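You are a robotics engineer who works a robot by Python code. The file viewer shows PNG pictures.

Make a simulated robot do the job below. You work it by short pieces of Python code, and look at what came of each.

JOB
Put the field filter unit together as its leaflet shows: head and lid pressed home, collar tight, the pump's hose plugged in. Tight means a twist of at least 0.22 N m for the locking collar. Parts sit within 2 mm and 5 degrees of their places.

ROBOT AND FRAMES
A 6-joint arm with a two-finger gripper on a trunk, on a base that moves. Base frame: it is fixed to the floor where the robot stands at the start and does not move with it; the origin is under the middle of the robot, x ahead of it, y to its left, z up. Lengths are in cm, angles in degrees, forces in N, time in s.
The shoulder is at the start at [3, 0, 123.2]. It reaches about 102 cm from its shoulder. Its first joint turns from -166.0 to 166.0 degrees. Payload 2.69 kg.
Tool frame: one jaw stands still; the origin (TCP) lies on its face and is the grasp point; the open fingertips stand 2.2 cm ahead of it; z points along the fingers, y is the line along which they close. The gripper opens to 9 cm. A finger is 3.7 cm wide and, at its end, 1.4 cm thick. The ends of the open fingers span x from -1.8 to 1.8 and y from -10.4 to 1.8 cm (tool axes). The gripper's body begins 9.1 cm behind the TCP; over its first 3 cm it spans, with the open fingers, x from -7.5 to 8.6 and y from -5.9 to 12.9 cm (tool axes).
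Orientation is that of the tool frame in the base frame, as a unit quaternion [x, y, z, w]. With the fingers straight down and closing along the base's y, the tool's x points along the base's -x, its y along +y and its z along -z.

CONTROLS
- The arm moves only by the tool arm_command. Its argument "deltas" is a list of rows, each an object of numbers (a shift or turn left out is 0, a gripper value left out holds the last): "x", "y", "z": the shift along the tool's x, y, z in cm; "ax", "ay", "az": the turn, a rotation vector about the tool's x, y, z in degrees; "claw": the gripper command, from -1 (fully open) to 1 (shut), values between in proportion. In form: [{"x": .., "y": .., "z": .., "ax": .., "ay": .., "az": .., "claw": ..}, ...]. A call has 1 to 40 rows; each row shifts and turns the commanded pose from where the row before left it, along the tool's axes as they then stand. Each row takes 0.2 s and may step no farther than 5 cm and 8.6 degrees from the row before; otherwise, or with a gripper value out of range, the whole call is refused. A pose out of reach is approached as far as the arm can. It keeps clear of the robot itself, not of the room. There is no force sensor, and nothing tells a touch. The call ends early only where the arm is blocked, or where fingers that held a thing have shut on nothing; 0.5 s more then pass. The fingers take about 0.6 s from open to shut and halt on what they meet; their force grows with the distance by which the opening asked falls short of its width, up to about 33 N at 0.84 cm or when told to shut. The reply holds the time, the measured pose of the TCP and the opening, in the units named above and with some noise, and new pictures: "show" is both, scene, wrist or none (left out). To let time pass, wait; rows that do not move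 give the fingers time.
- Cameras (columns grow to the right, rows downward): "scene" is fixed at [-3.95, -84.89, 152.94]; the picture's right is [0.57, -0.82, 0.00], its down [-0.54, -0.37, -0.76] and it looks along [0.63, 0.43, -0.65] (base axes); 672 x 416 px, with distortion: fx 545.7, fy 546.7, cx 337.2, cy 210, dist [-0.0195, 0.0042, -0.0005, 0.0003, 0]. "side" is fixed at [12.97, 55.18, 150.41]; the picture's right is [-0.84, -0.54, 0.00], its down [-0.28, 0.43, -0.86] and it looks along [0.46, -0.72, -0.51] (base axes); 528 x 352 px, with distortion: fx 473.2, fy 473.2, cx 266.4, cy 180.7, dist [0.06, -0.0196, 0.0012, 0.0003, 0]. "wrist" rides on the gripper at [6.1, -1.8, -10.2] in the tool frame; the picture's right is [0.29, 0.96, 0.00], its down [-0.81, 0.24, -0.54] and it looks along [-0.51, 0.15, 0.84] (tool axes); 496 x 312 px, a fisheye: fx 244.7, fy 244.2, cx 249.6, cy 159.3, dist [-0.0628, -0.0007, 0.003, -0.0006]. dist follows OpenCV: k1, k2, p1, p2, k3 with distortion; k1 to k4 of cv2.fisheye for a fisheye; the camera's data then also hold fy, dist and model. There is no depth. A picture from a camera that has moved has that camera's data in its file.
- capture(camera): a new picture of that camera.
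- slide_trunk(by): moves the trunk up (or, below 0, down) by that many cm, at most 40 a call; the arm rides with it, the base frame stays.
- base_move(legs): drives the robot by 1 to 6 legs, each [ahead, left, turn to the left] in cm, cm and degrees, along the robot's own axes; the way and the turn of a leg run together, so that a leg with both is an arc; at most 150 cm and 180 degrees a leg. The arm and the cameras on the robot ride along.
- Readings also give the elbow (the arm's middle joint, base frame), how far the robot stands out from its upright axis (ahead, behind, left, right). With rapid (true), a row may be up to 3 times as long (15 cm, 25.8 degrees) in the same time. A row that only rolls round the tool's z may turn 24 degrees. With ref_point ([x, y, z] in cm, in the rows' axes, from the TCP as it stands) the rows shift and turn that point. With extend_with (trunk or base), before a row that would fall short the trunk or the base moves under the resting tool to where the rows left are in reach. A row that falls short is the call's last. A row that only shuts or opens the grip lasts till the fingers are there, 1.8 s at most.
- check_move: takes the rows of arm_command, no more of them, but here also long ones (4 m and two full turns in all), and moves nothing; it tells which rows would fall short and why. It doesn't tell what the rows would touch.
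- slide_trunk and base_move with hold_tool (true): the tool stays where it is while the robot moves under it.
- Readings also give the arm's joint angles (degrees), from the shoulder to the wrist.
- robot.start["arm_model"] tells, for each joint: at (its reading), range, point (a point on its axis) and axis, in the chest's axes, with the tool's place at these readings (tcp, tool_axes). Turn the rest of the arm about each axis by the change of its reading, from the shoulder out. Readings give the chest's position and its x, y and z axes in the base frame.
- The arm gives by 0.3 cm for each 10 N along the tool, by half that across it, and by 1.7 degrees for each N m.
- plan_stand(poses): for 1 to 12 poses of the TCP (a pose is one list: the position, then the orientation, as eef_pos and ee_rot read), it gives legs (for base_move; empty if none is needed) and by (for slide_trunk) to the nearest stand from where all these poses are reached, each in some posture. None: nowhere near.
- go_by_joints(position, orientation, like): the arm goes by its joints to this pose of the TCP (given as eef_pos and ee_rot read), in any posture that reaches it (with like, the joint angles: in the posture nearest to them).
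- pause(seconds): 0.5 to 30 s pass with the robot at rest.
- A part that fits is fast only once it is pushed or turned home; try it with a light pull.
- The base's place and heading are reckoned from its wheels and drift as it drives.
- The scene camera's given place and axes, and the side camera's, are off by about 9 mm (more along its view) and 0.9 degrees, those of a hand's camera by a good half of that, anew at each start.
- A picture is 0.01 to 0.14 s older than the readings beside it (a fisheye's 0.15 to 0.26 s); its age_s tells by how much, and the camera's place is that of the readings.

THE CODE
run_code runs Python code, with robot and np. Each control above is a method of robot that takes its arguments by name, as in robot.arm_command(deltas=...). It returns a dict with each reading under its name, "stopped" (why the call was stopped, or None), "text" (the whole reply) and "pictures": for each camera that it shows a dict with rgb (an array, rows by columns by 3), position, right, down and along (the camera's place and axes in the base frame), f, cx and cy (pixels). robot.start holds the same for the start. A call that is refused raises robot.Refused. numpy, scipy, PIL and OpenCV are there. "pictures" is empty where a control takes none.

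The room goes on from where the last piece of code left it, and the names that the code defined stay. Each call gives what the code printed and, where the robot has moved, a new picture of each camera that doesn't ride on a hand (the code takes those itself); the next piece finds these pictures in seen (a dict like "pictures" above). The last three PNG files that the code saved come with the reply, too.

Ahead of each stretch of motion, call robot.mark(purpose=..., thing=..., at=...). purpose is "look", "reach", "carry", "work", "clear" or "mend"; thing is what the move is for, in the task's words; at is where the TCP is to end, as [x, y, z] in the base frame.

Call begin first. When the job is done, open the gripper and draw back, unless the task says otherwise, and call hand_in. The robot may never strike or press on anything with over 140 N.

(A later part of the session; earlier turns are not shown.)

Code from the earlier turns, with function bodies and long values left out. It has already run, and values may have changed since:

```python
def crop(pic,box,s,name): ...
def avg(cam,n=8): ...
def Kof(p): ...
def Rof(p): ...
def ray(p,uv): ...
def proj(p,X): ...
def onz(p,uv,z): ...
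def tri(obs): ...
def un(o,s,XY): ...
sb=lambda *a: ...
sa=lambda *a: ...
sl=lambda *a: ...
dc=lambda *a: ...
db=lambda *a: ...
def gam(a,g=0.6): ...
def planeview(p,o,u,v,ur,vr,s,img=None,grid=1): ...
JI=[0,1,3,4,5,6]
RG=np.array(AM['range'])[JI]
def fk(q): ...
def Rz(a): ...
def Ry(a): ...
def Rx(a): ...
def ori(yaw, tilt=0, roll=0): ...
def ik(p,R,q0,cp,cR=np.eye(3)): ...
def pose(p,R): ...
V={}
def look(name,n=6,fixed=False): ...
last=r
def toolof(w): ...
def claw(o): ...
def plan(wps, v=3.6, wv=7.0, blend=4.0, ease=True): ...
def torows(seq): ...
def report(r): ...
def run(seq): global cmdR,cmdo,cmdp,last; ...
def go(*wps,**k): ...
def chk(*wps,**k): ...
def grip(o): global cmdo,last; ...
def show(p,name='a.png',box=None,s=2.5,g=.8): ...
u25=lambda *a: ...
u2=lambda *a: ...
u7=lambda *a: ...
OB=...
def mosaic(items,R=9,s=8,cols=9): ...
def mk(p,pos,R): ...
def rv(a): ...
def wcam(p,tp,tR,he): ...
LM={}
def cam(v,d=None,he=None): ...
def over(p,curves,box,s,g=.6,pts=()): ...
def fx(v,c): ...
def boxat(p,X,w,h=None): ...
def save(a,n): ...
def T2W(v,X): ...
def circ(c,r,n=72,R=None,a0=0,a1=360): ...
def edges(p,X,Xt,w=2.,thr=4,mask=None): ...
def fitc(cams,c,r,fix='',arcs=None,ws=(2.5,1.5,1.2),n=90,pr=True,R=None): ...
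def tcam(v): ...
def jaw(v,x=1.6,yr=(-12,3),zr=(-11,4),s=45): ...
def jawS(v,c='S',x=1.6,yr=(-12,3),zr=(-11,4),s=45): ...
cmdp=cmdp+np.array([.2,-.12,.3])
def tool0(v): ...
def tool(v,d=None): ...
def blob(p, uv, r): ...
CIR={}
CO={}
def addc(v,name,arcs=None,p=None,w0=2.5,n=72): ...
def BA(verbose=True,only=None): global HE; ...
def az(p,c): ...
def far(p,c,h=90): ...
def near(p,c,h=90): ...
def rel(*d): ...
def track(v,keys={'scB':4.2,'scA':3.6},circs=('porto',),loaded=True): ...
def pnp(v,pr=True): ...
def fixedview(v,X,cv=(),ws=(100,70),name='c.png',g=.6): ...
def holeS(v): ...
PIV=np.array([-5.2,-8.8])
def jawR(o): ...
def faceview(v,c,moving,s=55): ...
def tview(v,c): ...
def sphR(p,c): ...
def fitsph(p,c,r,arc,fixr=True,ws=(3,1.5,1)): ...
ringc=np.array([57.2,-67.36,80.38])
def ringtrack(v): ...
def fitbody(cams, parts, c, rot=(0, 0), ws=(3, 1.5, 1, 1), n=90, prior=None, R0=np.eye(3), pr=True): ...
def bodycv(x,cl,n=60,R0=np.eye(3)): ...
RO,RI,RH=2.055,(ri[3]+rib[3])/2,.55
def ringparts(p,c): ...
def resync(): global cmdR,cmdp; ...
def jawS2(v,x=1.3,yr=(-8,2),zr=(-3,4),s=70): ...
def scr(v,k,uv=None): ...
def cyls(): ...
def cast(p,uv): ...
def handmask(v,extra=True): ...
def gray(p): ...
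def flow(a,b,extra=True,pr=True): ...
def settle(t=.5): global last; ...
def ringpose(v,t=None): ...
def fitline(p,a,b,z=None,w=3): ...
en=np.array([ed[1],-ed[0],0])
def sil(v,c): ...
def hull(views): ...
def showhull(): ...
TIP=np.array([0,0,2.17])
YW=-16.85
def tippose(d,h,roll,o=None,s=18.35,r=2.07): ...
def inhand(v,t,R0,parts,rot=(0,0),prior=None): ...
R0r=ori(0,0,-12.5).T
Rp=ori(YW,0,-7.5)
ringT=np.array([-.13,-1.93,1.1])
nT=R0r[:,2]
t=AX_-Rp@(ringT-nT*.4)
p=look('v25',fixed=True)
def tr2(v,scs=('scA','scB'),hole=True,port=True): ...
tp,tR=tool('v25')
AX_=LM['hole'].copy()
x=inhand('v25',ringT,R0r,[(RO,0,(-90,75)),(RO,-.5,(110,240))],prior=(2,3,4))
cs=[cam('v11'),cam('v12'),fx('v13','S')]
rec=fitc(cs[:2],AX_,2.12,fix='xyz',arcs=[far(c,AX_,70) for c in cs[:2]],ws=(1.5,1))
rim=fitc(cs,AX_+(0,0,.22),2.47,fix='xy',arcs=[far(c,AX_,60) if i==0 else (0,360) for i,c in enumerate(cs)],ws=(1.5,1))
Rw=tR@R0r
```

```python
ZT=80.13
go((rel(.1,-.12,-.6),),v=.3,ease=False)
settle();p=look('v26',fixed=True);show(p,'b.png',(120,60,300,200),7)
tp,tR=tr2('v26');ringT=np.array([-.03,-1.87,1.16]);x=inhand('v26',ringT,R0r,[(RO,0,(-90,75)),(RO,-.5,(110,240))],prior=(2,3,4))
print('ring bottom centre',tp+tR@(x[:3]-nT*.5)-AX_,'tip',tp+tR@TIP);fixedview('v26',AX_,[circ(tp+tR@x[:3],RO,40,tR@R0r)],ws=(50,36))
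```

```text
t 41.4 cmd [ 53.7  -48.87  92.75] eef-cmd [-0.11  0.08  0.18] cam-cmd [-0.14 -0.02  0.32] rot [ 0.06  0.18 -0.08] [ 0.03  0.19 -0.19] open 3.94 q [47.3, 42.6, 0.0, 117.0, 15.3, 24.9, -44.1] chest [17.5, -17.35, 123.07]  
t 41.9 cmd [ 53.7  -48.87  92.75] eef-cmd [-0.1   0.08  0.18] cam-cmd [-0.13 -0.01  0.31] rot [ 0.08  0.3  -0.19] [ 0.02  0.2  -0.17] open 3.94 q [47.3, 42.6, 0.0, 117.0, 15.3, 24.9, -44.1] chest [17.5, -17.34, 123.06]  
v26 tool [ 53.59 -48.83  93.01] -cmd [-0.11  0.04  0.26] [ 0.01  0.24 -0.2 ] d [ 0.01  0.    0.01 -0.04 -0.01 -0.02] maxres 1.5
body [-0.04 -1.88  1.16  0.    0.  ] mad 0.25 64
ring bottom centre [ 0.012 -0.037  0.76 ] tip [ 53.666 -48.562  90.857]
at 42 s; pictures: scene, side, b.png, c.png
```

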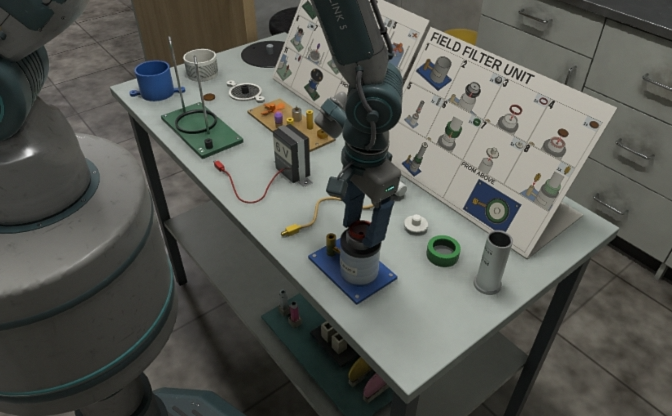

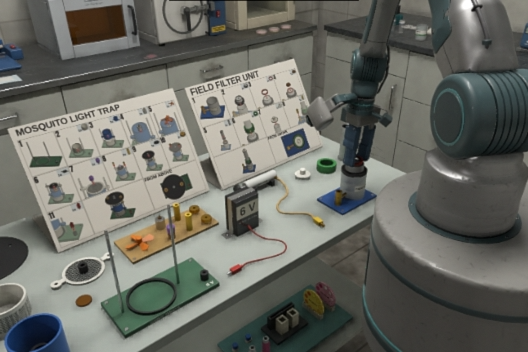

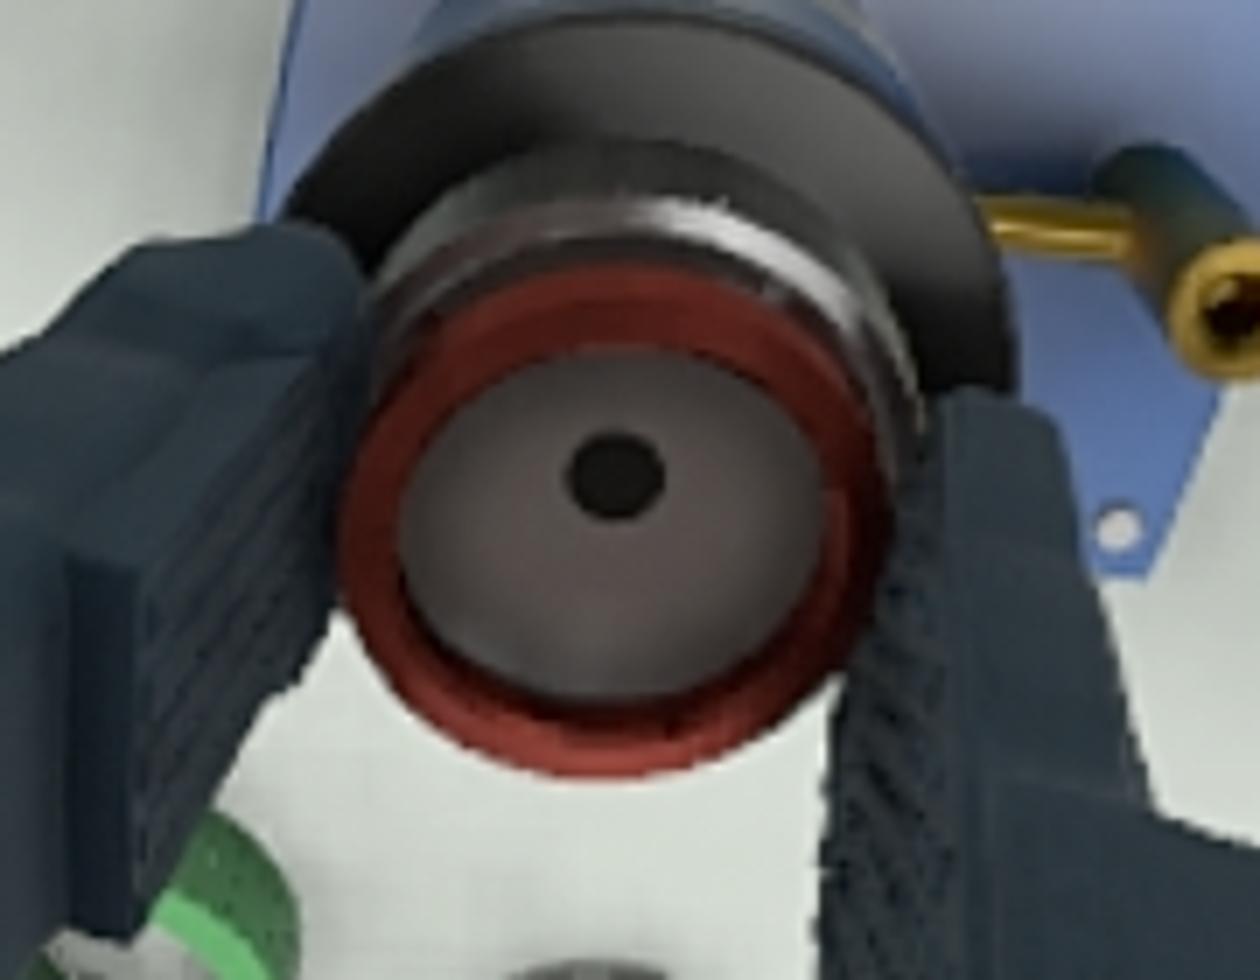

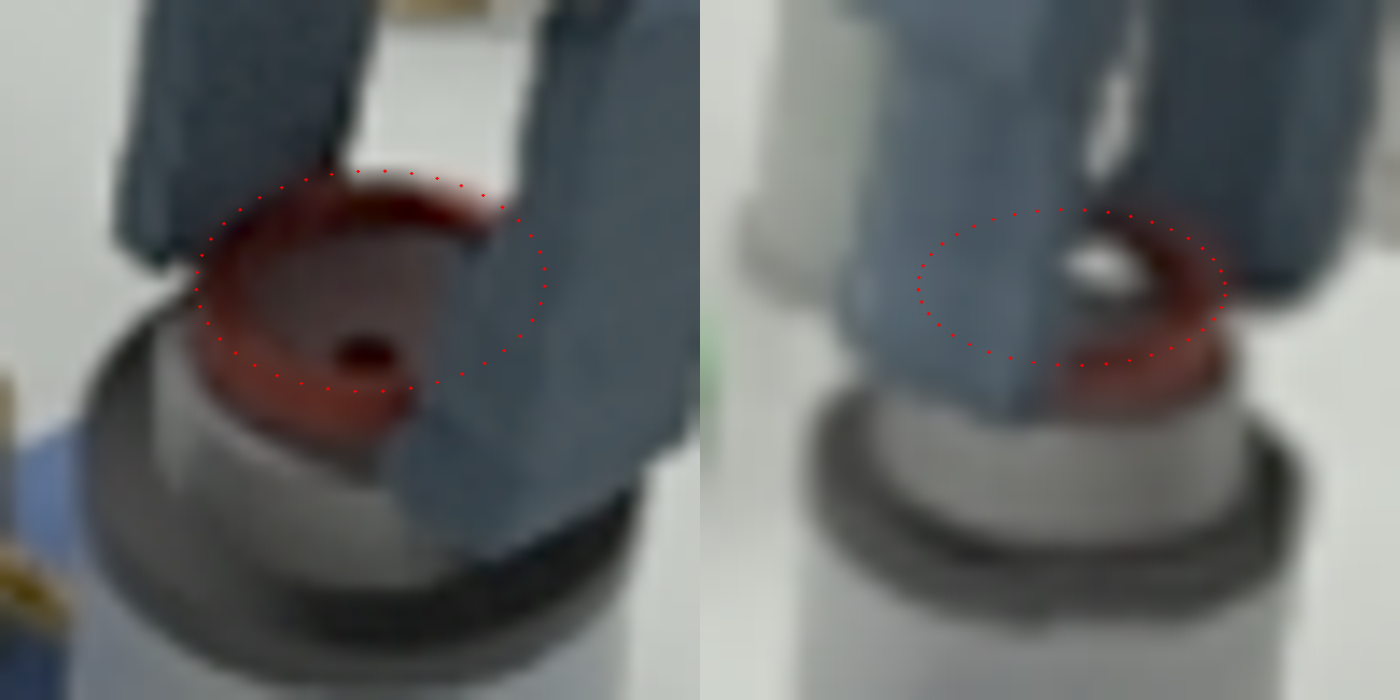

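```python
go((rel(0,0,-.17),),ease=False)
robot.mark(purpose='clear',thing='red seal ring',at=list(rel(0,0,4)))
grip(4.6)
go((cmdp-en*.25+(0,0,.4),),(cmdp-en*.3+(0,0,4),),v=2,blend=.2)
p=look('v27',fixed=True);show(p,'b.png',(120,40,300,180),7);fixedview('v27',AX_,ws=(50,36))
tp,tR=tr2('v27');x=fitbody([cam('v27'),fx('v27','S'),fx('v27','D')],[[(RO,0,far(c,AX_,80)),(1.65,-.5,far(c,AX_,50))] for c in(cam('v27'),cam('S'),cam('D'))],AX_+(0,0,.5));print(x[:3]-AX_)
```

```text
t 42.2 cmd [ 53.7  -48.87  92.58] eef-cmd [-0.09  0.07  0.31] cam-cmd [ 0.03 -0.02  0.39] rot [ 0.08  0.3  -0.19] [ 0.05  0.23 -0.15] open 3.94 q [47.3, 42.7, 0.0, 117.0, 15.3, 24.8, -44.0] chest [17.49, -17.34, 123.07]  
t 42.8 cmd [ 53.7  -48.87  92.58] eef-cmd [-0.12  0.18  0.1 ] cam-cmd [0.05 0.06 0.26] rot [ 0.1   0.41 -0.18] [ 0.06  0.31 -0.19] open 4.56 q [47.2, 42.9, 0.0, 116.8, 15.1, 24.8, -43.8] chest [17.52, -17.34, 123.06]  
t 43.9 cmd [ 53.78 -48.59  96.58] eef-cmd [-0.05 -0.05  0.22] cam-cmd [-0.13 -0.15  0.26] rot [ 0.19  0.28 -0.18] [ 0.05  0.23 -0.2 ] open 4.56 q [47.1, 37.7, 0.0, 117.8, 13.3, 28.9, -41.6] chest [17.5, -17.34, 123.06]  
v27 tool [ 53.67 -48.7   96.52] -cmd [-0.12 -0.11 -0.06] [ 0.1   0.29 -0.16] d [-0.02 -0.01 -0.3  -0.02  0.03  0.03] maxres 1.3
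body [ 53.26 -50.56  90.93  -1.38   1.03] mad 0.24 142
[ 0.167 -0.075  0.57 ]
at 44 s; pictures: scene, side, b.png, c.png
```

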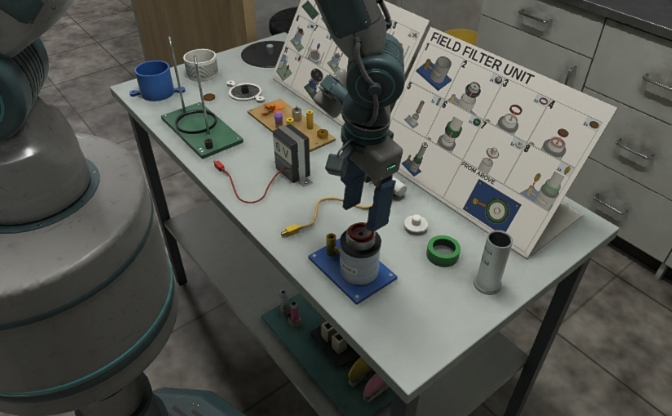

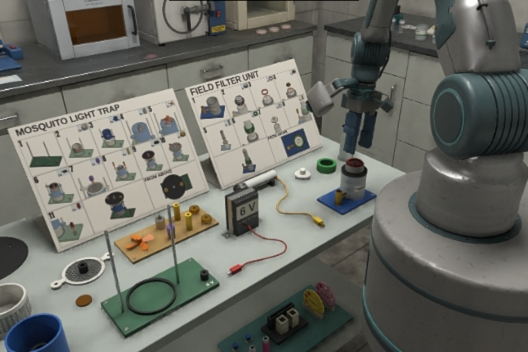

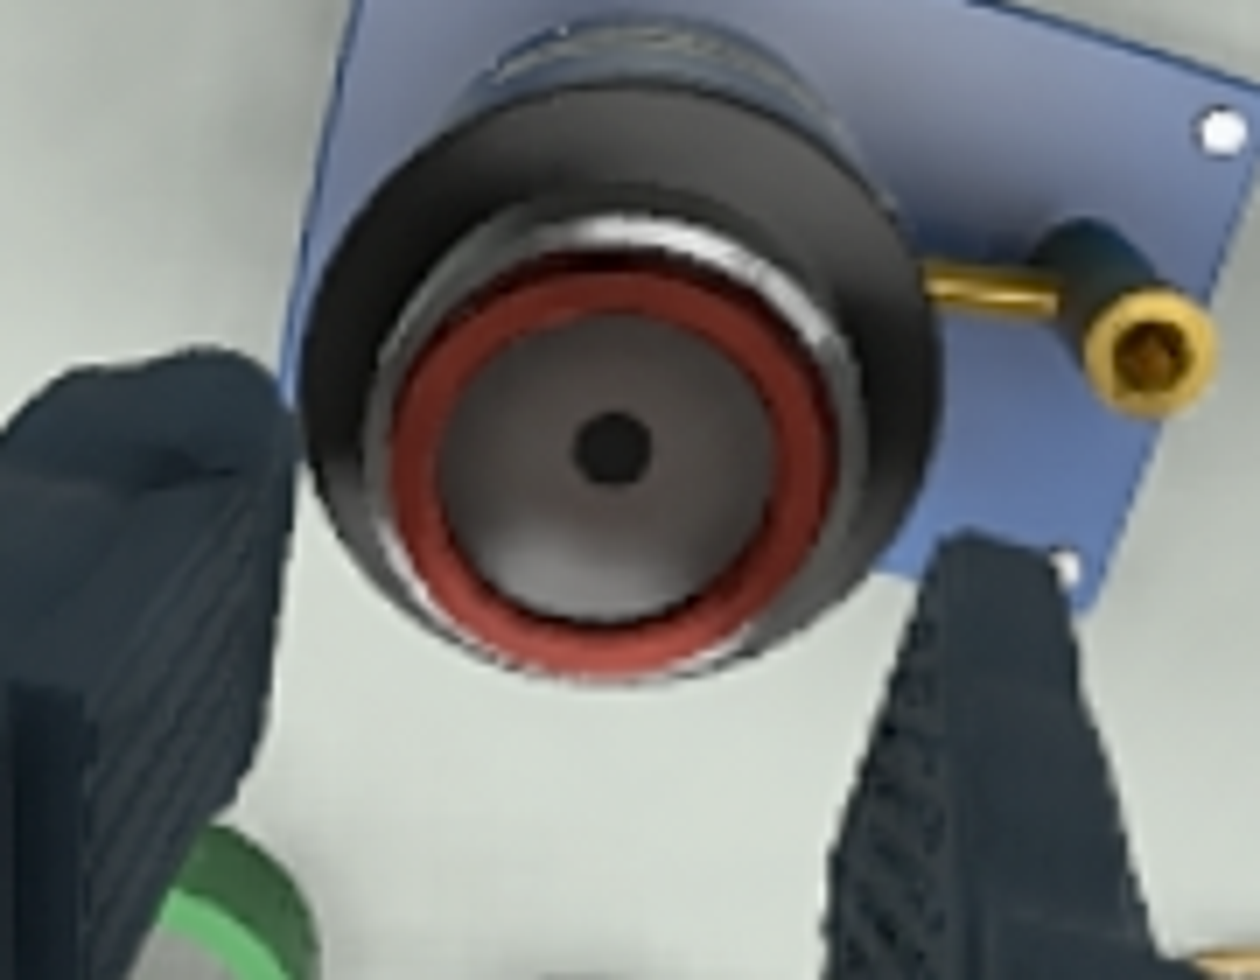

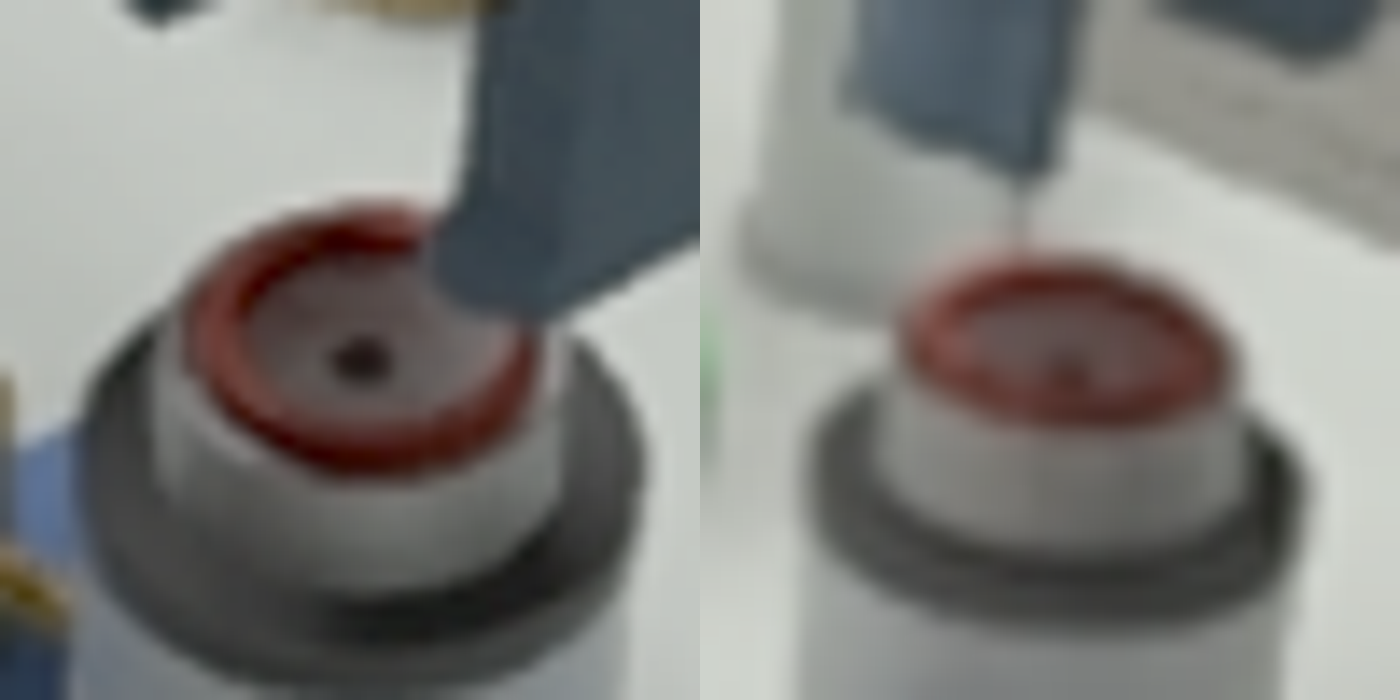

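```python
E0=LM['tFR'].copy();E0[2]=ZT;eL=LM['tFL']-LM['tFR'];eL[2]=0;eL/=np.linalg.norm(eL);eB=np.array([eL[1],-eL[0],0]);print(eL,eB,np.degrees(np.arctan2(eB[1],eB[0])))
TB=np.c_[eB,eL,[0,0,1]]
def w2t(X): return (np.array(X)-E0)@TB
def t2w(X): return E0+np.array(X,float)@TB.T
cS,cD=cam('S'),cam('D')
for k in('disc','gA','gB','gC','gD','rod1','rod2','woodA','woodB','hole','lfBL','lfTL','lfBR'): print(k,w2t(LM[k]).round(2))
a=planeview(cD,E0,eL,eB,(70,115),(-4,36),16,grid=5);b=planeview(cS,E0,eL,eB,(70,115),(-4,36),16,grid=5);save(np.hstack([a,b]),'a.png')
X,e=tri([(cS,sa(262,241)),(cD,db(168,1285))]);print('blue',w2t(X),e);bc=fitc([cS,cD],X,4.6,ws=(3,2,1));print(w2t(bc[:3]))
X,e=tri([(cS,sa(499,183)),(cD,db(5,1100))]);print('basket',w2t(X),e);bk=fitc([cS,cD],X,4.6,ws=(3,2,1));print(w2t(bk[:3]))
print('ears',w2t(onz(cS,[sa(168,358),sa(406,342)],ZT+.9)))
print('grille',[w2t(tri([(cS,a),(cD,b)])[0]).round(1) for a,b in((sa(654,313),db(281,1020)),(sa(727,333),db(414,920)),(sa(799,393),db(540,878)))])
print('battery',w2t(tri([(cS,sa(866,557)),(cD,dc(270,752))])[0]))
save(over(cam('v25'),[circ(bc[:3],bc[3])],(400,110,496,260),8),'b.png');save(over(cam('v12'),[circ(bc[:3],bc[3])],(380,190,496,312),8),'c.png')
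```

```text
[0.29  0.957 0.   ] [ 0.957 -0.29   0.   ] -16.842527689612428
disc [18.47 94.33  0.42]
gA [ 3.96 92.15  1.  ]
gB [ 4.16 70.83  1.01]
gC [14.89 70.93  1.02]
gD [14.79 92.27  1.03]
rod1 [ 9.43 90.06 20.65]
rod2 [ 9.42 77.6  20.74]
woodA [22.38 81.39  0.64]
woodB [32.3  81.56  0.57]
hole [ 9.5  22.29 10.23]
lfBL [35.36 47.89  0.28]
lfTL [49.84 48.21 26.62]
lfBR [36.4   6.12  0.3 ]
blue [  8.879 105.616   6.79 ] [array([-0.485,  1.042]), array([-0.954, -1.477])]
fit [76.489 29.021 87.237  4.189] mad 0.2 n [62, 68]
[  8.856 105.159   7.107]
basket [ 23.286 107.185   5.388] [array([-0.071,  0.182]), array([-0.151, -0.239])]
fit [90.937 27.179 85.743  4.243] mad 0.27 n [84, 38]
[ 23.218 107.583   5.613]
ears [[  3.564 108.374   0.9  ]
 [ 14.32  102.118   0.9  ]]
grille [array([26.5, 96.9,  0.8]), array([27.5, 90.6,  2. ]), array([28.2, 84.8,  0.8])]
battery [15.561 57.683 10.09 ]
at 44 s; pictures: a.png, b.png, c.png
```

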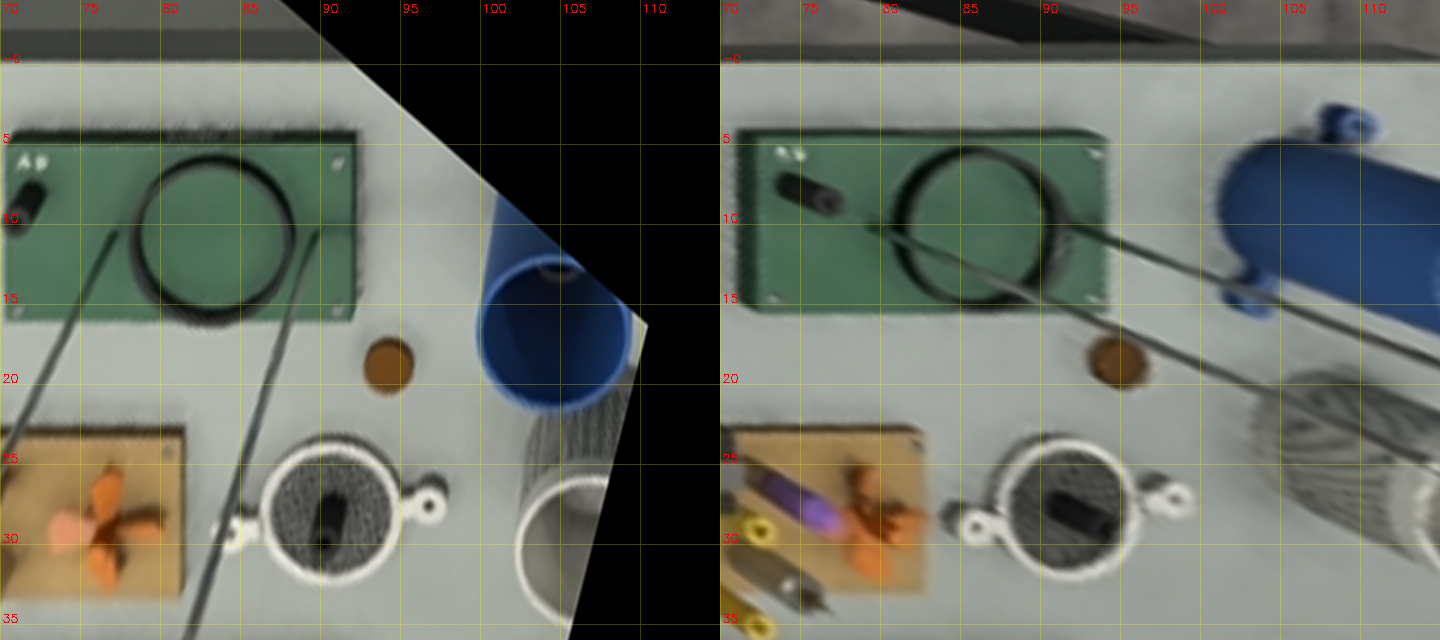

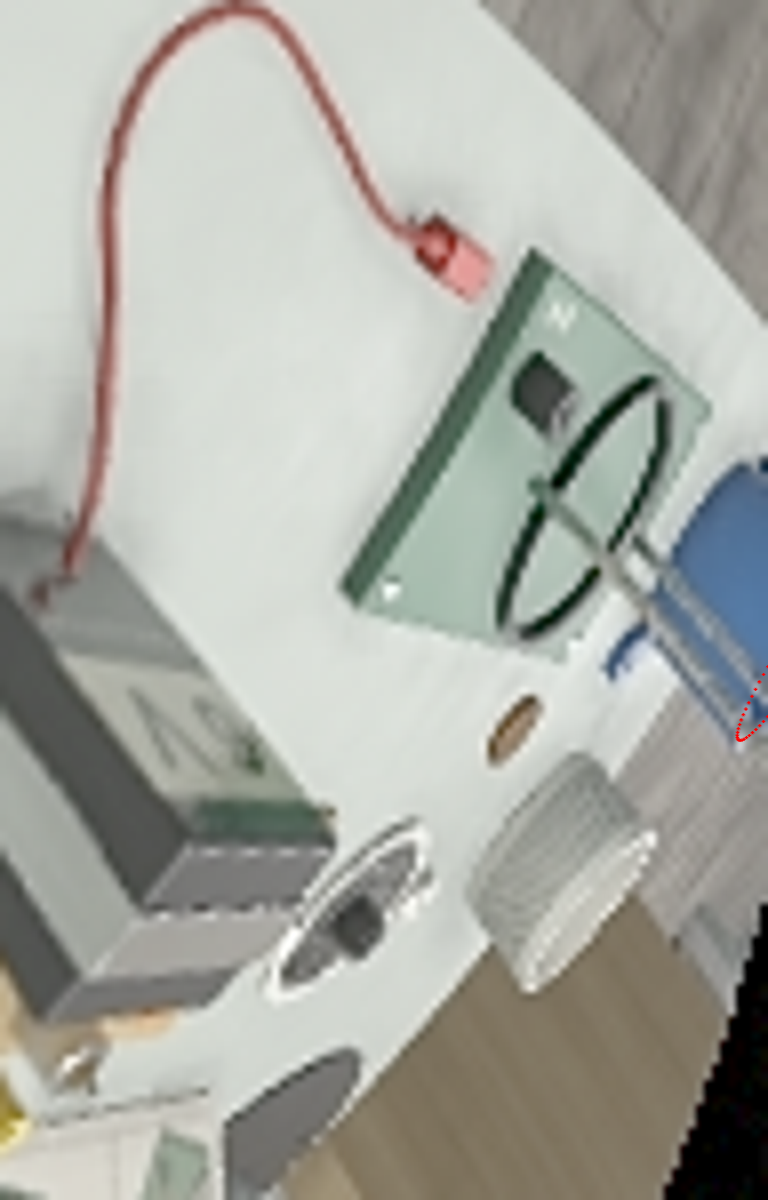

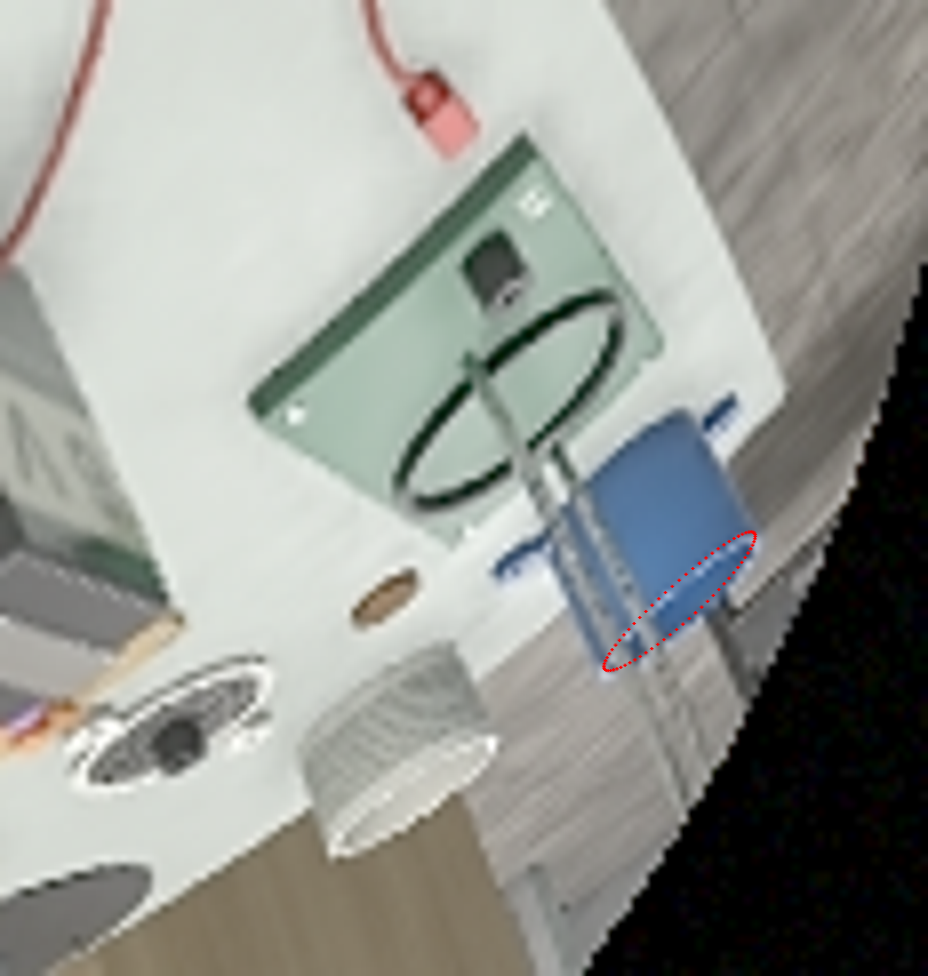

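```python
def boxpts(x,y,z,st=.7):
    g=[np.linspace(a,b,max(2,int(np.ceil((b-a)/st))+1)) for a,b in(x,y,z)];X=np.stack(np.meshgrid(*g,indexing='ij'),-1);m=np.ones(X.shape[:3],bool);m[1:-1,1:-1,1:-1]=False;return X[m]
HP={'fix':np.r_[boxpts((-1.6,1.6),(0,1.1),(-3,2.2)),boxpts((-1.85,1.85),(0,2.3),(-9,-3))],'body':boxpts((-2.9,2.9),(-6,2.6),(-13.8,-9.0)),
'cam':boxpts((3,8.7),(-3.8,0),(-14,-10.0)),'att':np.r_[boxpts((-7.6,0.5),(8.5,13),(-17,-10)),boxpts((-5.5,-2),(8.8,12.5),(-10,-8)),boxpts((-3,1),(3,9),(-19,-15.5))],
'flange':np.vstack([circ((0,0,z),3.7,24) for z in np.arange(-20,-13,1.)])}
JAW=np.r_[boxpts((-1.85,1.85),(-6.5,-5.1),(-9,-2.7)),boxpts((-1.8,1.8),(-6.5,-4.7),(-2.7,.9)),boxpts((-1.4,1.4),(-5.9,-4.9),(.9,1.6))]
CP=np.array([17.6,-17.45,123.15]);CR=np.array(last['chest axes']).T
def handpts(p,R,o,q=None):
    pv=np.r_[0,PIV];d={k:p+X@R.T for k,X in HP.items()};d['jaw']=p+(pv+(JAW-pv)@jawR(o).T)@R.T
    return d
def dcyl(X,c,r,z0,z1):
    a=np.linalg.norm(X[:,:2]-c[:2],axis=1)-r;b=np.maximum(z0-X[:,2],X[:,2]-z1);return np.hypot(np.maximum(a,0),np.maximum(b,0))+np.minimum(np.maximum(a,b),0)
def dbox(X,b,l,h):
    T=w2t(X);d=np.maximum(np.array([b[0],l[0],h[0]])-T,T-np.array([b[1],l[1],h[1]]));return np.linalg.norm(np.maximum(d,0),axis=1)+np.minimum(d.max(1),0)
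def dleaf(X):
    T=w2t(X);u=np.array([14.5,26.4])/30.1;Y=T[:,[0,2]]-(35.2,0);s=np.clip(Y@u,0,30.1);return np.hypot(np.linalg.norm(Y-s[:,None]*u,axis=1),np.maximum(6-T[:,1],0)+np.maximum(T[:,1]-94,0))
OBS={'rod1':lambda X:dcyl(X,LM['rod1'],.35,80,101),'rod2':lambda X:dcyl(X,LM['rod2'],.35,80,101),'blue':lambda X:dcyl(X,bc,4.5,80,87.4),'ear':lambda X:dcyl(X,t2w((14.3,102.1,0)),1.3,80,81.3),
'basket':lambda X:dcyl(X,bk,4.6,80,86),'grille':lambda X:dcyl(X,t2w((27.5,90.6,0)),4.6,80,81),'green':lambda X:dbox(X,(4,14.9),(70.8,92.3),(0,1.1)),'batt':lambda X:dbox(X,(15,21),(49,58.5),(0,10.5)),
'leaf':dleaf,'cup':lambda X:dcyl(X,AX_,3.5,80,88.9),'boss':lambda X:dcyl(X,AX_,2.47,80,90.9),'port':lambda X:dcyl(X,CIR['porto'],.9,80,85),'tube':lambda X:dcyl(X,CIR['tubei'],2,80,91.3),
'collar':lambda X:dcyl(X,CIR['colo'],3,80,82.55),'lid':lambda X:dcyl(X,LM['lid'],2.4,80,82.7),'table':lambda X:dbox(X,(0,58),(0,116.5),(-3,0)),'pump':lambda X:dbox(X,(26,33),(30,50),(0,5))}
def clear(seq,skip=(),q0=None,thr=3,showq=1):
    q=np.array(last['joint angles'])[JI] if q0 is None else np.array(q0,float);best={};Q=[]
    for i,(p,R,o) in enumerate(seq):
        q,e=ik(p,R,q,CP,CR);Q.append(q)
        if e>.05 or (q<RG[:,0]).any() or (q>RG[:,1]).any(): print('  row',i,'limit',q.round(0),round(e,2))
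        d=handpts(p,R,o);J=fk(q)[2]@CR.T+CP;rad={k:0 for k in d};d['wrist']=J[4][None];rad['wrist']=6.;d['fore']=J[4]+(J[3]-J[4])*np.linspace(0,1,15)[:,None];rad['fore']=4.5
        for k,X in d.items():
            for n,f in OBS.items():
                if n in skip or (k,n) in skip: continue
                m=f(X).min()-rad[k]
                if m<best.get((k,n),(thr,))[0]: best[k,n]=(round(m,2),i)
    Q=np.array(Q);print('  n',len(seq),'close:',{'/'.join(k):(float(a),b) for k,(a,b) in best.items()})
    if showq: print('  qend',Q[-1].round(0),'min',Q.min(0).round(0),'max',Q.max(0).round(0),'maxstep',np.abs(np.diff(Q,axis=0)).max(0).round(0) if len(Q)>1 else '')
    return Q
RDISC=1.5
def dpose(b,l,psi,h,roll,o=None,gap=0.):
    R=ori(-106.85-psi,0,-roll);c=t2w((b,l,0));u=R[:,1]*[1,1,0];u/=np.linalg.norm(u);t=c+u*(RDISC+gap);t[2]=ZT+h;return (t-R@TIP,R,o)
d0=w2t(LM['disc']);pre=dpose(d0[0],d0[1],16,4.5,4,4.6,.6)
W1=[((66,-22,103.5),ori(-65,0,-5),4.6),((81.5,7,105),ori(-117,0,-4)),(pre[0]+(0,0,11),pre[1]),pre]
W2=[dpose(d0[0],d0[1],16,.05,4,4.6,.5),dpose(4,d0[1]+4.15,16,.05,4),dpose(2.6,98.7,0,.05,5),dpose(1.1,98.65,-6,.05,16,3.6)]
Q=clear(plan(W1,v=4.5,wv=8));Q=clear(plan(W1+W2,v=1.5,wv=4,blend=.2)[-30:],q0=Q[-1])
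chk(*W1,v=4.5,wv=8)
```

```text
n 21 close: {}
  qend [-27.  71.  60.  -5.  47. 154.] min [-27.  27.  60.  -5.  24. -37.] max [ 45.  71. 126.  16.  52. 154.] maxstep [ 6.  6.  8.  3.  4. 16.]
  row 28 limit [-45.  66.  85. -32.  24. 176.] 0.0
  row 29 limit [-46.  66.  86. -36.  23. 180.] 0.0
  n 30 close: {'fix/grille': (1.99, 10), 'fix/table': (0.01, 27), 'jaw/green': (1.22, 11), 'jaw/table': (0.21, 21), 'fix/green': (1.36, 14), 'jaw/blue': (1.41, 16), 'wrist/rod1': (2.06, 16), 'flange/rod1': (2.54, 16), 'fix/blue': (0.96, 25), 'att/rod1': (0.78, 22)}
  qend [-46.  66.  86. -36.  23. 180.] min [-46.  60.  57. -36.  23. 153.] max [-27.  76.  86.  -4.  53. 180.] maxstep [2. 2. 3. 9. 3. 8.]
every row is in reach
at 44 s; pictures: scene, side
```

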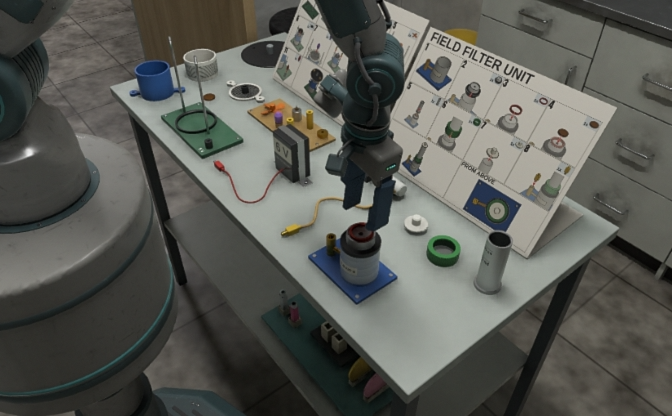

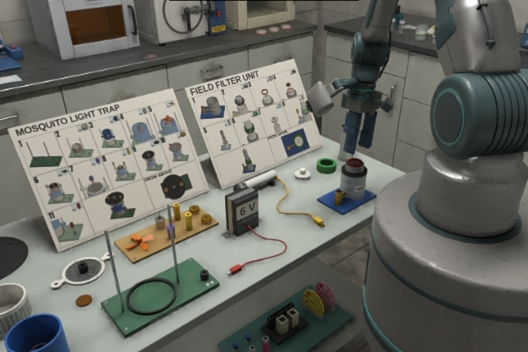

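```python
W2=[dpose(d0[0],d0[1],16,.05,4,4.6,.5),dpose(4.8,d0[1]+3.95,16,.05,4),dpose(3.3,98.45,-2,.05,5),dpose(1.1,98.3,-9,.05,16,3.6)]
for dz in(-10,-14):
    CP[2]=123.15+dz;Q=clear(plan(W1,v=4.5,wv=8));Q=clear(plan(W1+W2,v=1.5,wv=4,blend=.2)[-30:],q0=Q[-1])
CP[2]=123.15
```

```text
n 21 close: {}
  qend [-27.  62.  64.  -4.  53. 153.] min [-27.  16.  64.  -4.  38. -32.] max [ 45.  62. 123.  11.  62. 153.] maxstep [ 6.  5.  8.  2.  4. 14.]
  n 30 close: {'fix/grille': (1.99, 10), 'fix/table': (0.01, 27), 'jaw/green': (1.24, 11), 'jaw/table': (0.17, 22), 'fix/green': (1.35, 14), 'jaw/blue': (1.4, 16), 'wrist/rod1': (2.07, 16), 'flange/rod1': (2.56, 16), 'fix/blue': (0.8, 25), 'att/rod1': (1.07, 27)}
  qend [-46.  54.  93. -29.  27. 169.] min [-46.  53.  63. -29.  27. 151.] max [-27.  65.  93.  -4.  62. 169.] maxstep [2. 1. 3. 7. 4. 5.]
  n 21 close: {}
  qend [-27.  58.  64.  -4.  56. 153.] min [-27.  12.  62.  -4.  44. -31.] max [ 45.  58. 121.  10.  66. 153.] maxstep [ 6.  5.  8.  2.  4. 14.]
  n 30 close: {'fix/grille': (1.99, 10), 'fix/table': (0.01, 27), 'jaw/green': (1.24, 11), 'jaw/table': (0.17, 22), 'fix/green': (1.35, 14), 'jaw/blue': (1.4, 16), 'wrist/rod1': (2.07, 16), 'flange/rod1': (2.56, 16), 'fix/blue': (0.8, 25), 'att/rod1': (1.07, 27)}
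  qend [-46.  49.  94. -26.  30. 166.] min [-46.  49.  60. -26.  30. 151.] max [-27.  61.  94.  -4.  67. 166.] maxstep [2. 1. 3. 6. 4. 5.]
at 44 s; pictures: none, as the robot has not moved
```

```python
robot.mark(purpose='reach',thing='brown filter disc',at=list(W2[0][0]))
W1=[((66,-22,103.5),ori(-65,0,-5),4.6),((81,7,104.5),ori(-117,0,-4)),(pre[0]+(0,0,15),pre[1])]
clear(plan(W1,v=4.6,wv=8));go(*W1,v=4.6,wv=8)
settle();p=look('v28',10,fixed=True);show(p,'a.png')
fixedview('v28',AX_,ws=(44,30))
```

```text
n 17 close: {'jaw/rod2': (2.55, 11)}
  qend [-27.  57.  64.  -4.  57. 153.] min [-27.  27.  64.  -4.  24. -37.] max [ 45.  57. 126.  16.  57. 153.] maxstep [ 6.  5.  9.  3.  5. 17.]
t 48.4 cmd [ 84.19  14.81 101.79] eef-cmd [-0.2   0.16 -0.01] cam-cmd [-0.22  0.02  0.2 ] rot [-0.38 -0.12  0.03] [-0.35 -0.23 -0.04] open 4.56 q [-27.6, 56.6, 0.0, 65.1, -4.6, 56.2, 153.3] chest [17.83, -16.89, 123.25]  
t 48.9 cmd [ 84.19  14.81 101.79] eef-cmd [-0.21  0.17 -0.01] cam-cmd [-0.23  0.04  0.19] rot [-0.38 -0.12  0.03] [-0.37 -0.22 -0.03] open 4.56 q [-27.6, 56.6, 0.0, 65.1, -4.6, 56.2, 153.3] chest [17.83, -16.88, 123.25]
at 49 s; pictures: scene, side, a.png, c.png
```

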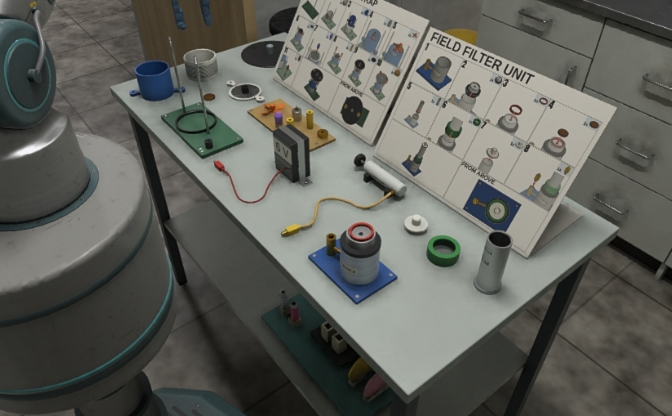

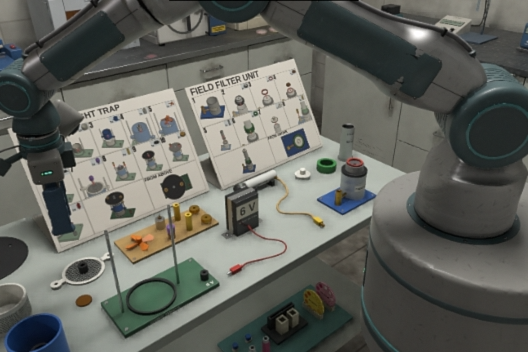

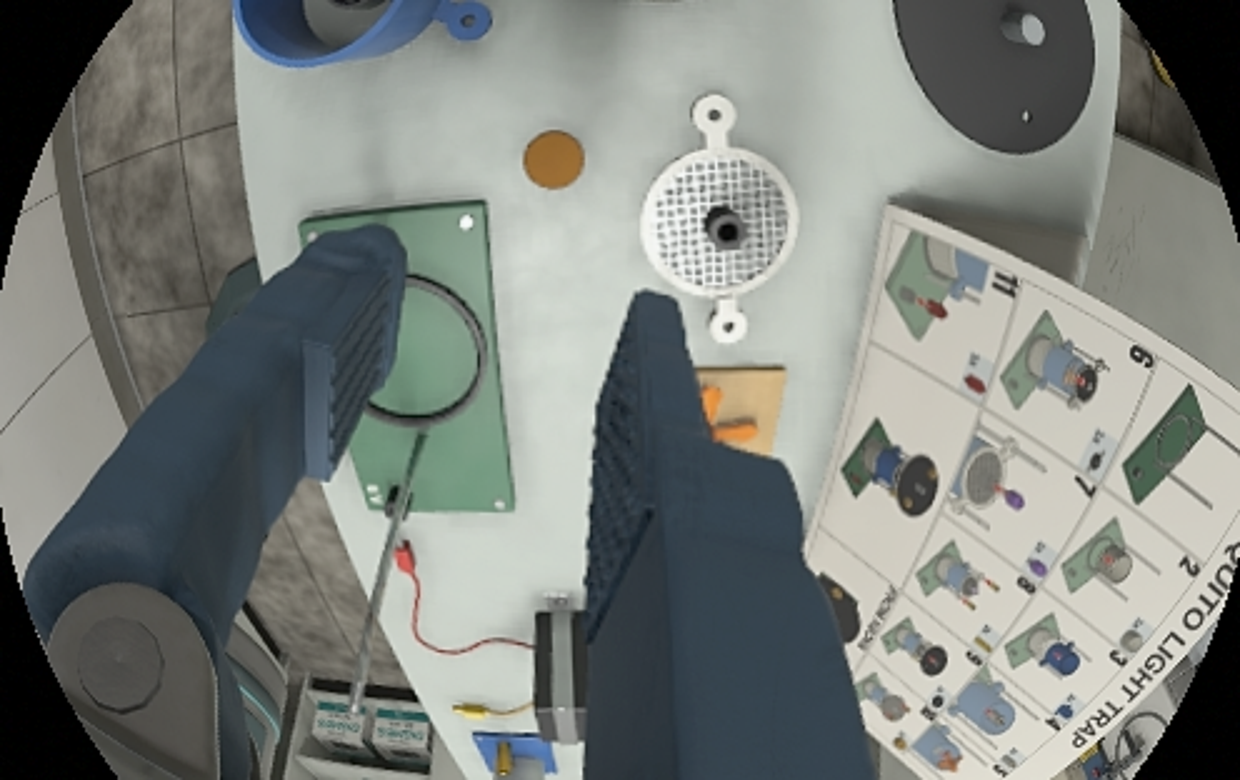

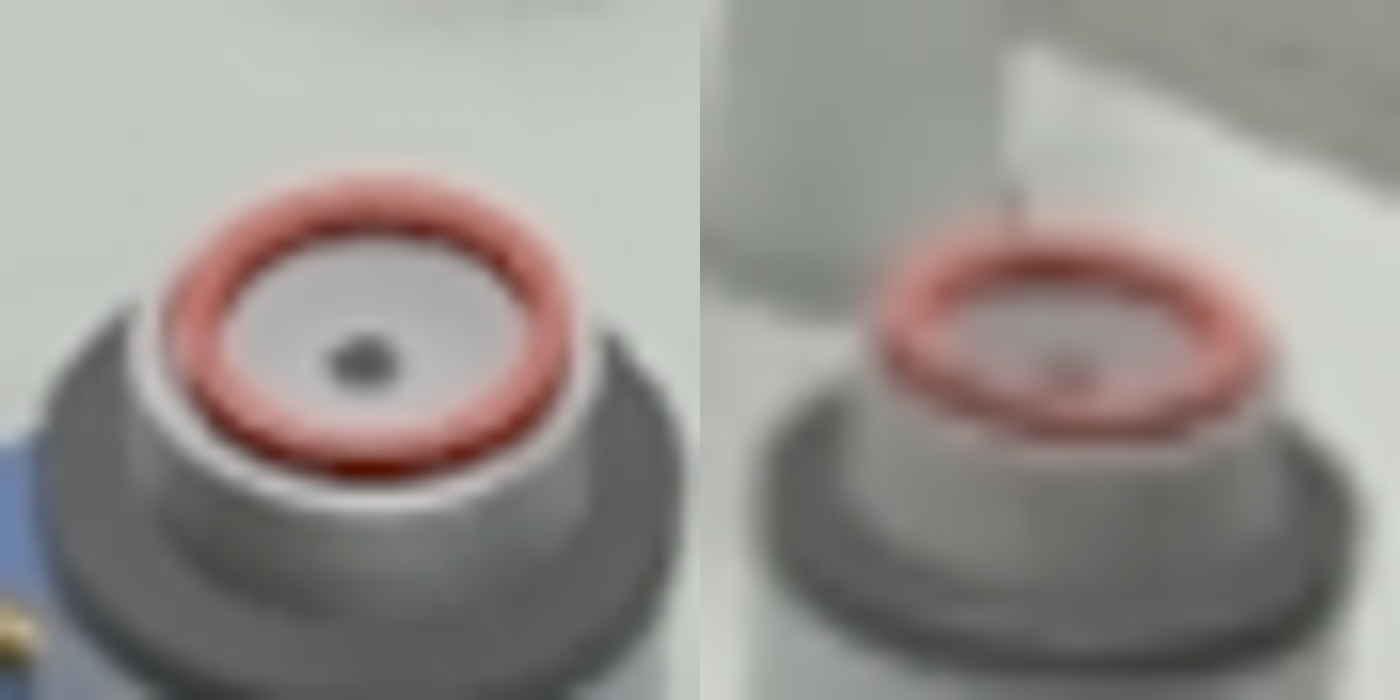

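```python
p=V['v28'];p['loaded']=True
OB['v28']=dict(gD=u25(486,203),gC=u25(514,511),gA=u25(300,224),woodA=u25(787,368)*0,rod2=u25(355,711),plugtip=u25(455,709));del OB['v28']['woodA'];OB['v28']['woodB']=u25(787,369)
CIR['disc']=np.r_[LM['disc'],1.5];CIR['disc']=fitc([cam('v28'),cam('D'),cam('S')],LM['disc'],1.52,ws=(3,2,1),arcs=[None,far(cam('D'),LM['disc']),far(cam('S'),LM['disc'])])
OB['v28']['disc']=proj(cam('v28'),fitc([cam('v28')],LM['disc'],1.52,fix='z',ws=(4,2,1))[:3])[0]
OB['v28'].update(gsD=blob(p,u25(466,222),3),ear1=blob(p,u25(714,114),2.5),ear2=blob(p,u25(728,326),2.3),bear=blob(p,u25(468,21),2.3),gsC=u25(500,503))
OB['D'].update(gsD=db(531,1112),ear1=db(280,1020),gsC=db(951,901),gsA=db(631,1244));OB['S'].update(gsD=sa(492,420),ear2=sa(799,393),gsC=sa(689,591),gsA=sa(328,478))
OB['v25'].update(gsC=u25(1122,459));OB['v12'].update(gsC=u25(1042,604))
BA();print({k:LM[k].round(2) for k in('disc','gsD','gsC','ear1','rod1','rod2','hole','tFL')})
def rparts(c,X): return [(RO,0,far(c,X,85)),(1.64,-.45,far(c,X,55)),(1.64,-.1,near(c,X,60))]
cs=[cam('v3'),cam('S'),cam('v13')];x0=fitbody(cs,[rparts(c,CIR['ringt']) for c in cs],CIR['ringt'][:3],ws=(1.2,1,1));print('ref',x0[:3]-CIR['ringt'][:3],x0[2]-CIR['tubeb'][2])
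cs=[cam('v27'),fx('v28','S'),fx('v28','D')];tr2('v27');cs[0]=cam('v27');AX_=LM['hole'].copy();x=fitbody(cs,[rparts(c,AX_) for c in cs],AX_+(.1,0,.5),ws=(1.2,1,1));print(x[:3]-AX_)
cv=bodycv(x,[(RO,0),(1.64,-.45)],40)+[circ(AX_+(0,0,.28),2.47,40)]
save(np.hstack([over(c,cv,boxat(c,AX_,w),600/w) for c,w in zip(cs,(100,40,30))]),'a.png')
```

```text
fit [82.467 15.84  80.659  1.582] mad 0.13 n [90, 45, 45]
fit [82.456 15.81  80.553  1.59 ] mad 0.12 n [90]
HE [-0.037  0.251  0.405 -0.156  0.086 -0.239] [0.081 0.067 0.133 0.065 0.068 0.081]
big [('v1 tBR', array([-1.,  0.])), ('S gD', array([0.8, 0.2])), ('v27 scB', array([0.9, 0.2])), ('v3 cupo', np.float64(0.61)), ('v4 cupo', np.float64(0.34)), ('v5 cupo', np.float64(0.32)), ('S cupo', np.float64(0.6))]
v26 [ 0.01 -0.    0.03 -0.02 -0.   -0.01] ('tool-cmd', array([-0.1 ,  0.04,  0.27]), array([ 0.03,  0.24, -0.19]))
v27 [-0.06 -0.03 -0.14 -0.06  0.02  0.02] ('tool-cmd', array([-0.15, -0.13,  0.09]), array([ 0.06,  0.27, -0.17]))
v28 [ 0.01  0.    0.03  0.03 -0.01  0.07] ('tool-cmd', array([-0.21,  0.11,  0.12]), array([-0.34, -0.18,  0.06]))
{'cupi': [53.06, -50.46, 87.93, 3.0], 'coli': [65.91, -60.6, 82.56, 2.07], 'tubei': [64.1, -70.22, 91.29, 1.72], 'colo': [65.93, -60.6, 82.53, 2.96], 'ringt': [57.13, -67.3, 80.69, 2.05], 'ringb': [57.13, -67.29, 80.13, 2.05], 'porto': [54.1, -43.63, 84.94, 0.9], 'cupo': [52.97, -50.43, 88.03, 3.32], 'tubeb': [64.11, -70.24, 80.16, 2.4]} {'scA': [51.65, -41.55, 80.97], 'scB': [48.13, -53.29, 80.97], 'tFR': [37.5, -69.09, 80.08], 'port': [54.12, -43.75, 85.38]}
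{'disc': array([82.46, 15.87, 80.53]), 'gsD': array([77.25, 14.39, 81.42]), 'gsC': array([71.67, -4.35, 81.39]), 'ear1': array([90.91, 16.05, 80.94]), 'rod1': array([ 72.63,  14.41, 100.76]), 'rod2': array([ 69.06,   2.48, 100.79]), 'hole': array([ 53.06, -50.52,  90.38]), 'tFL': array([71.27, 42.35, 80.34])}
body [ 57.13 -67.29  80.7   -0.64   1.04] mad 0.13 276
ref [0.004 0.007 0.011] 0.5405176112898147
v27 tool [ 53.67 -48.71  96.57] -cmd [-0.12 -0.12 -0.02] [ 0.11  0.29 -0.16] d [-0.03 -0.02 -0.25 -0.01  0.03  0.03] maxres 1.7
body [ 53.15 -50.63  90.83   0.21  -5.78] mad 0.27 266
[ 0.085 -0.109  0.447]
at 49 s; pictures: a.png
```

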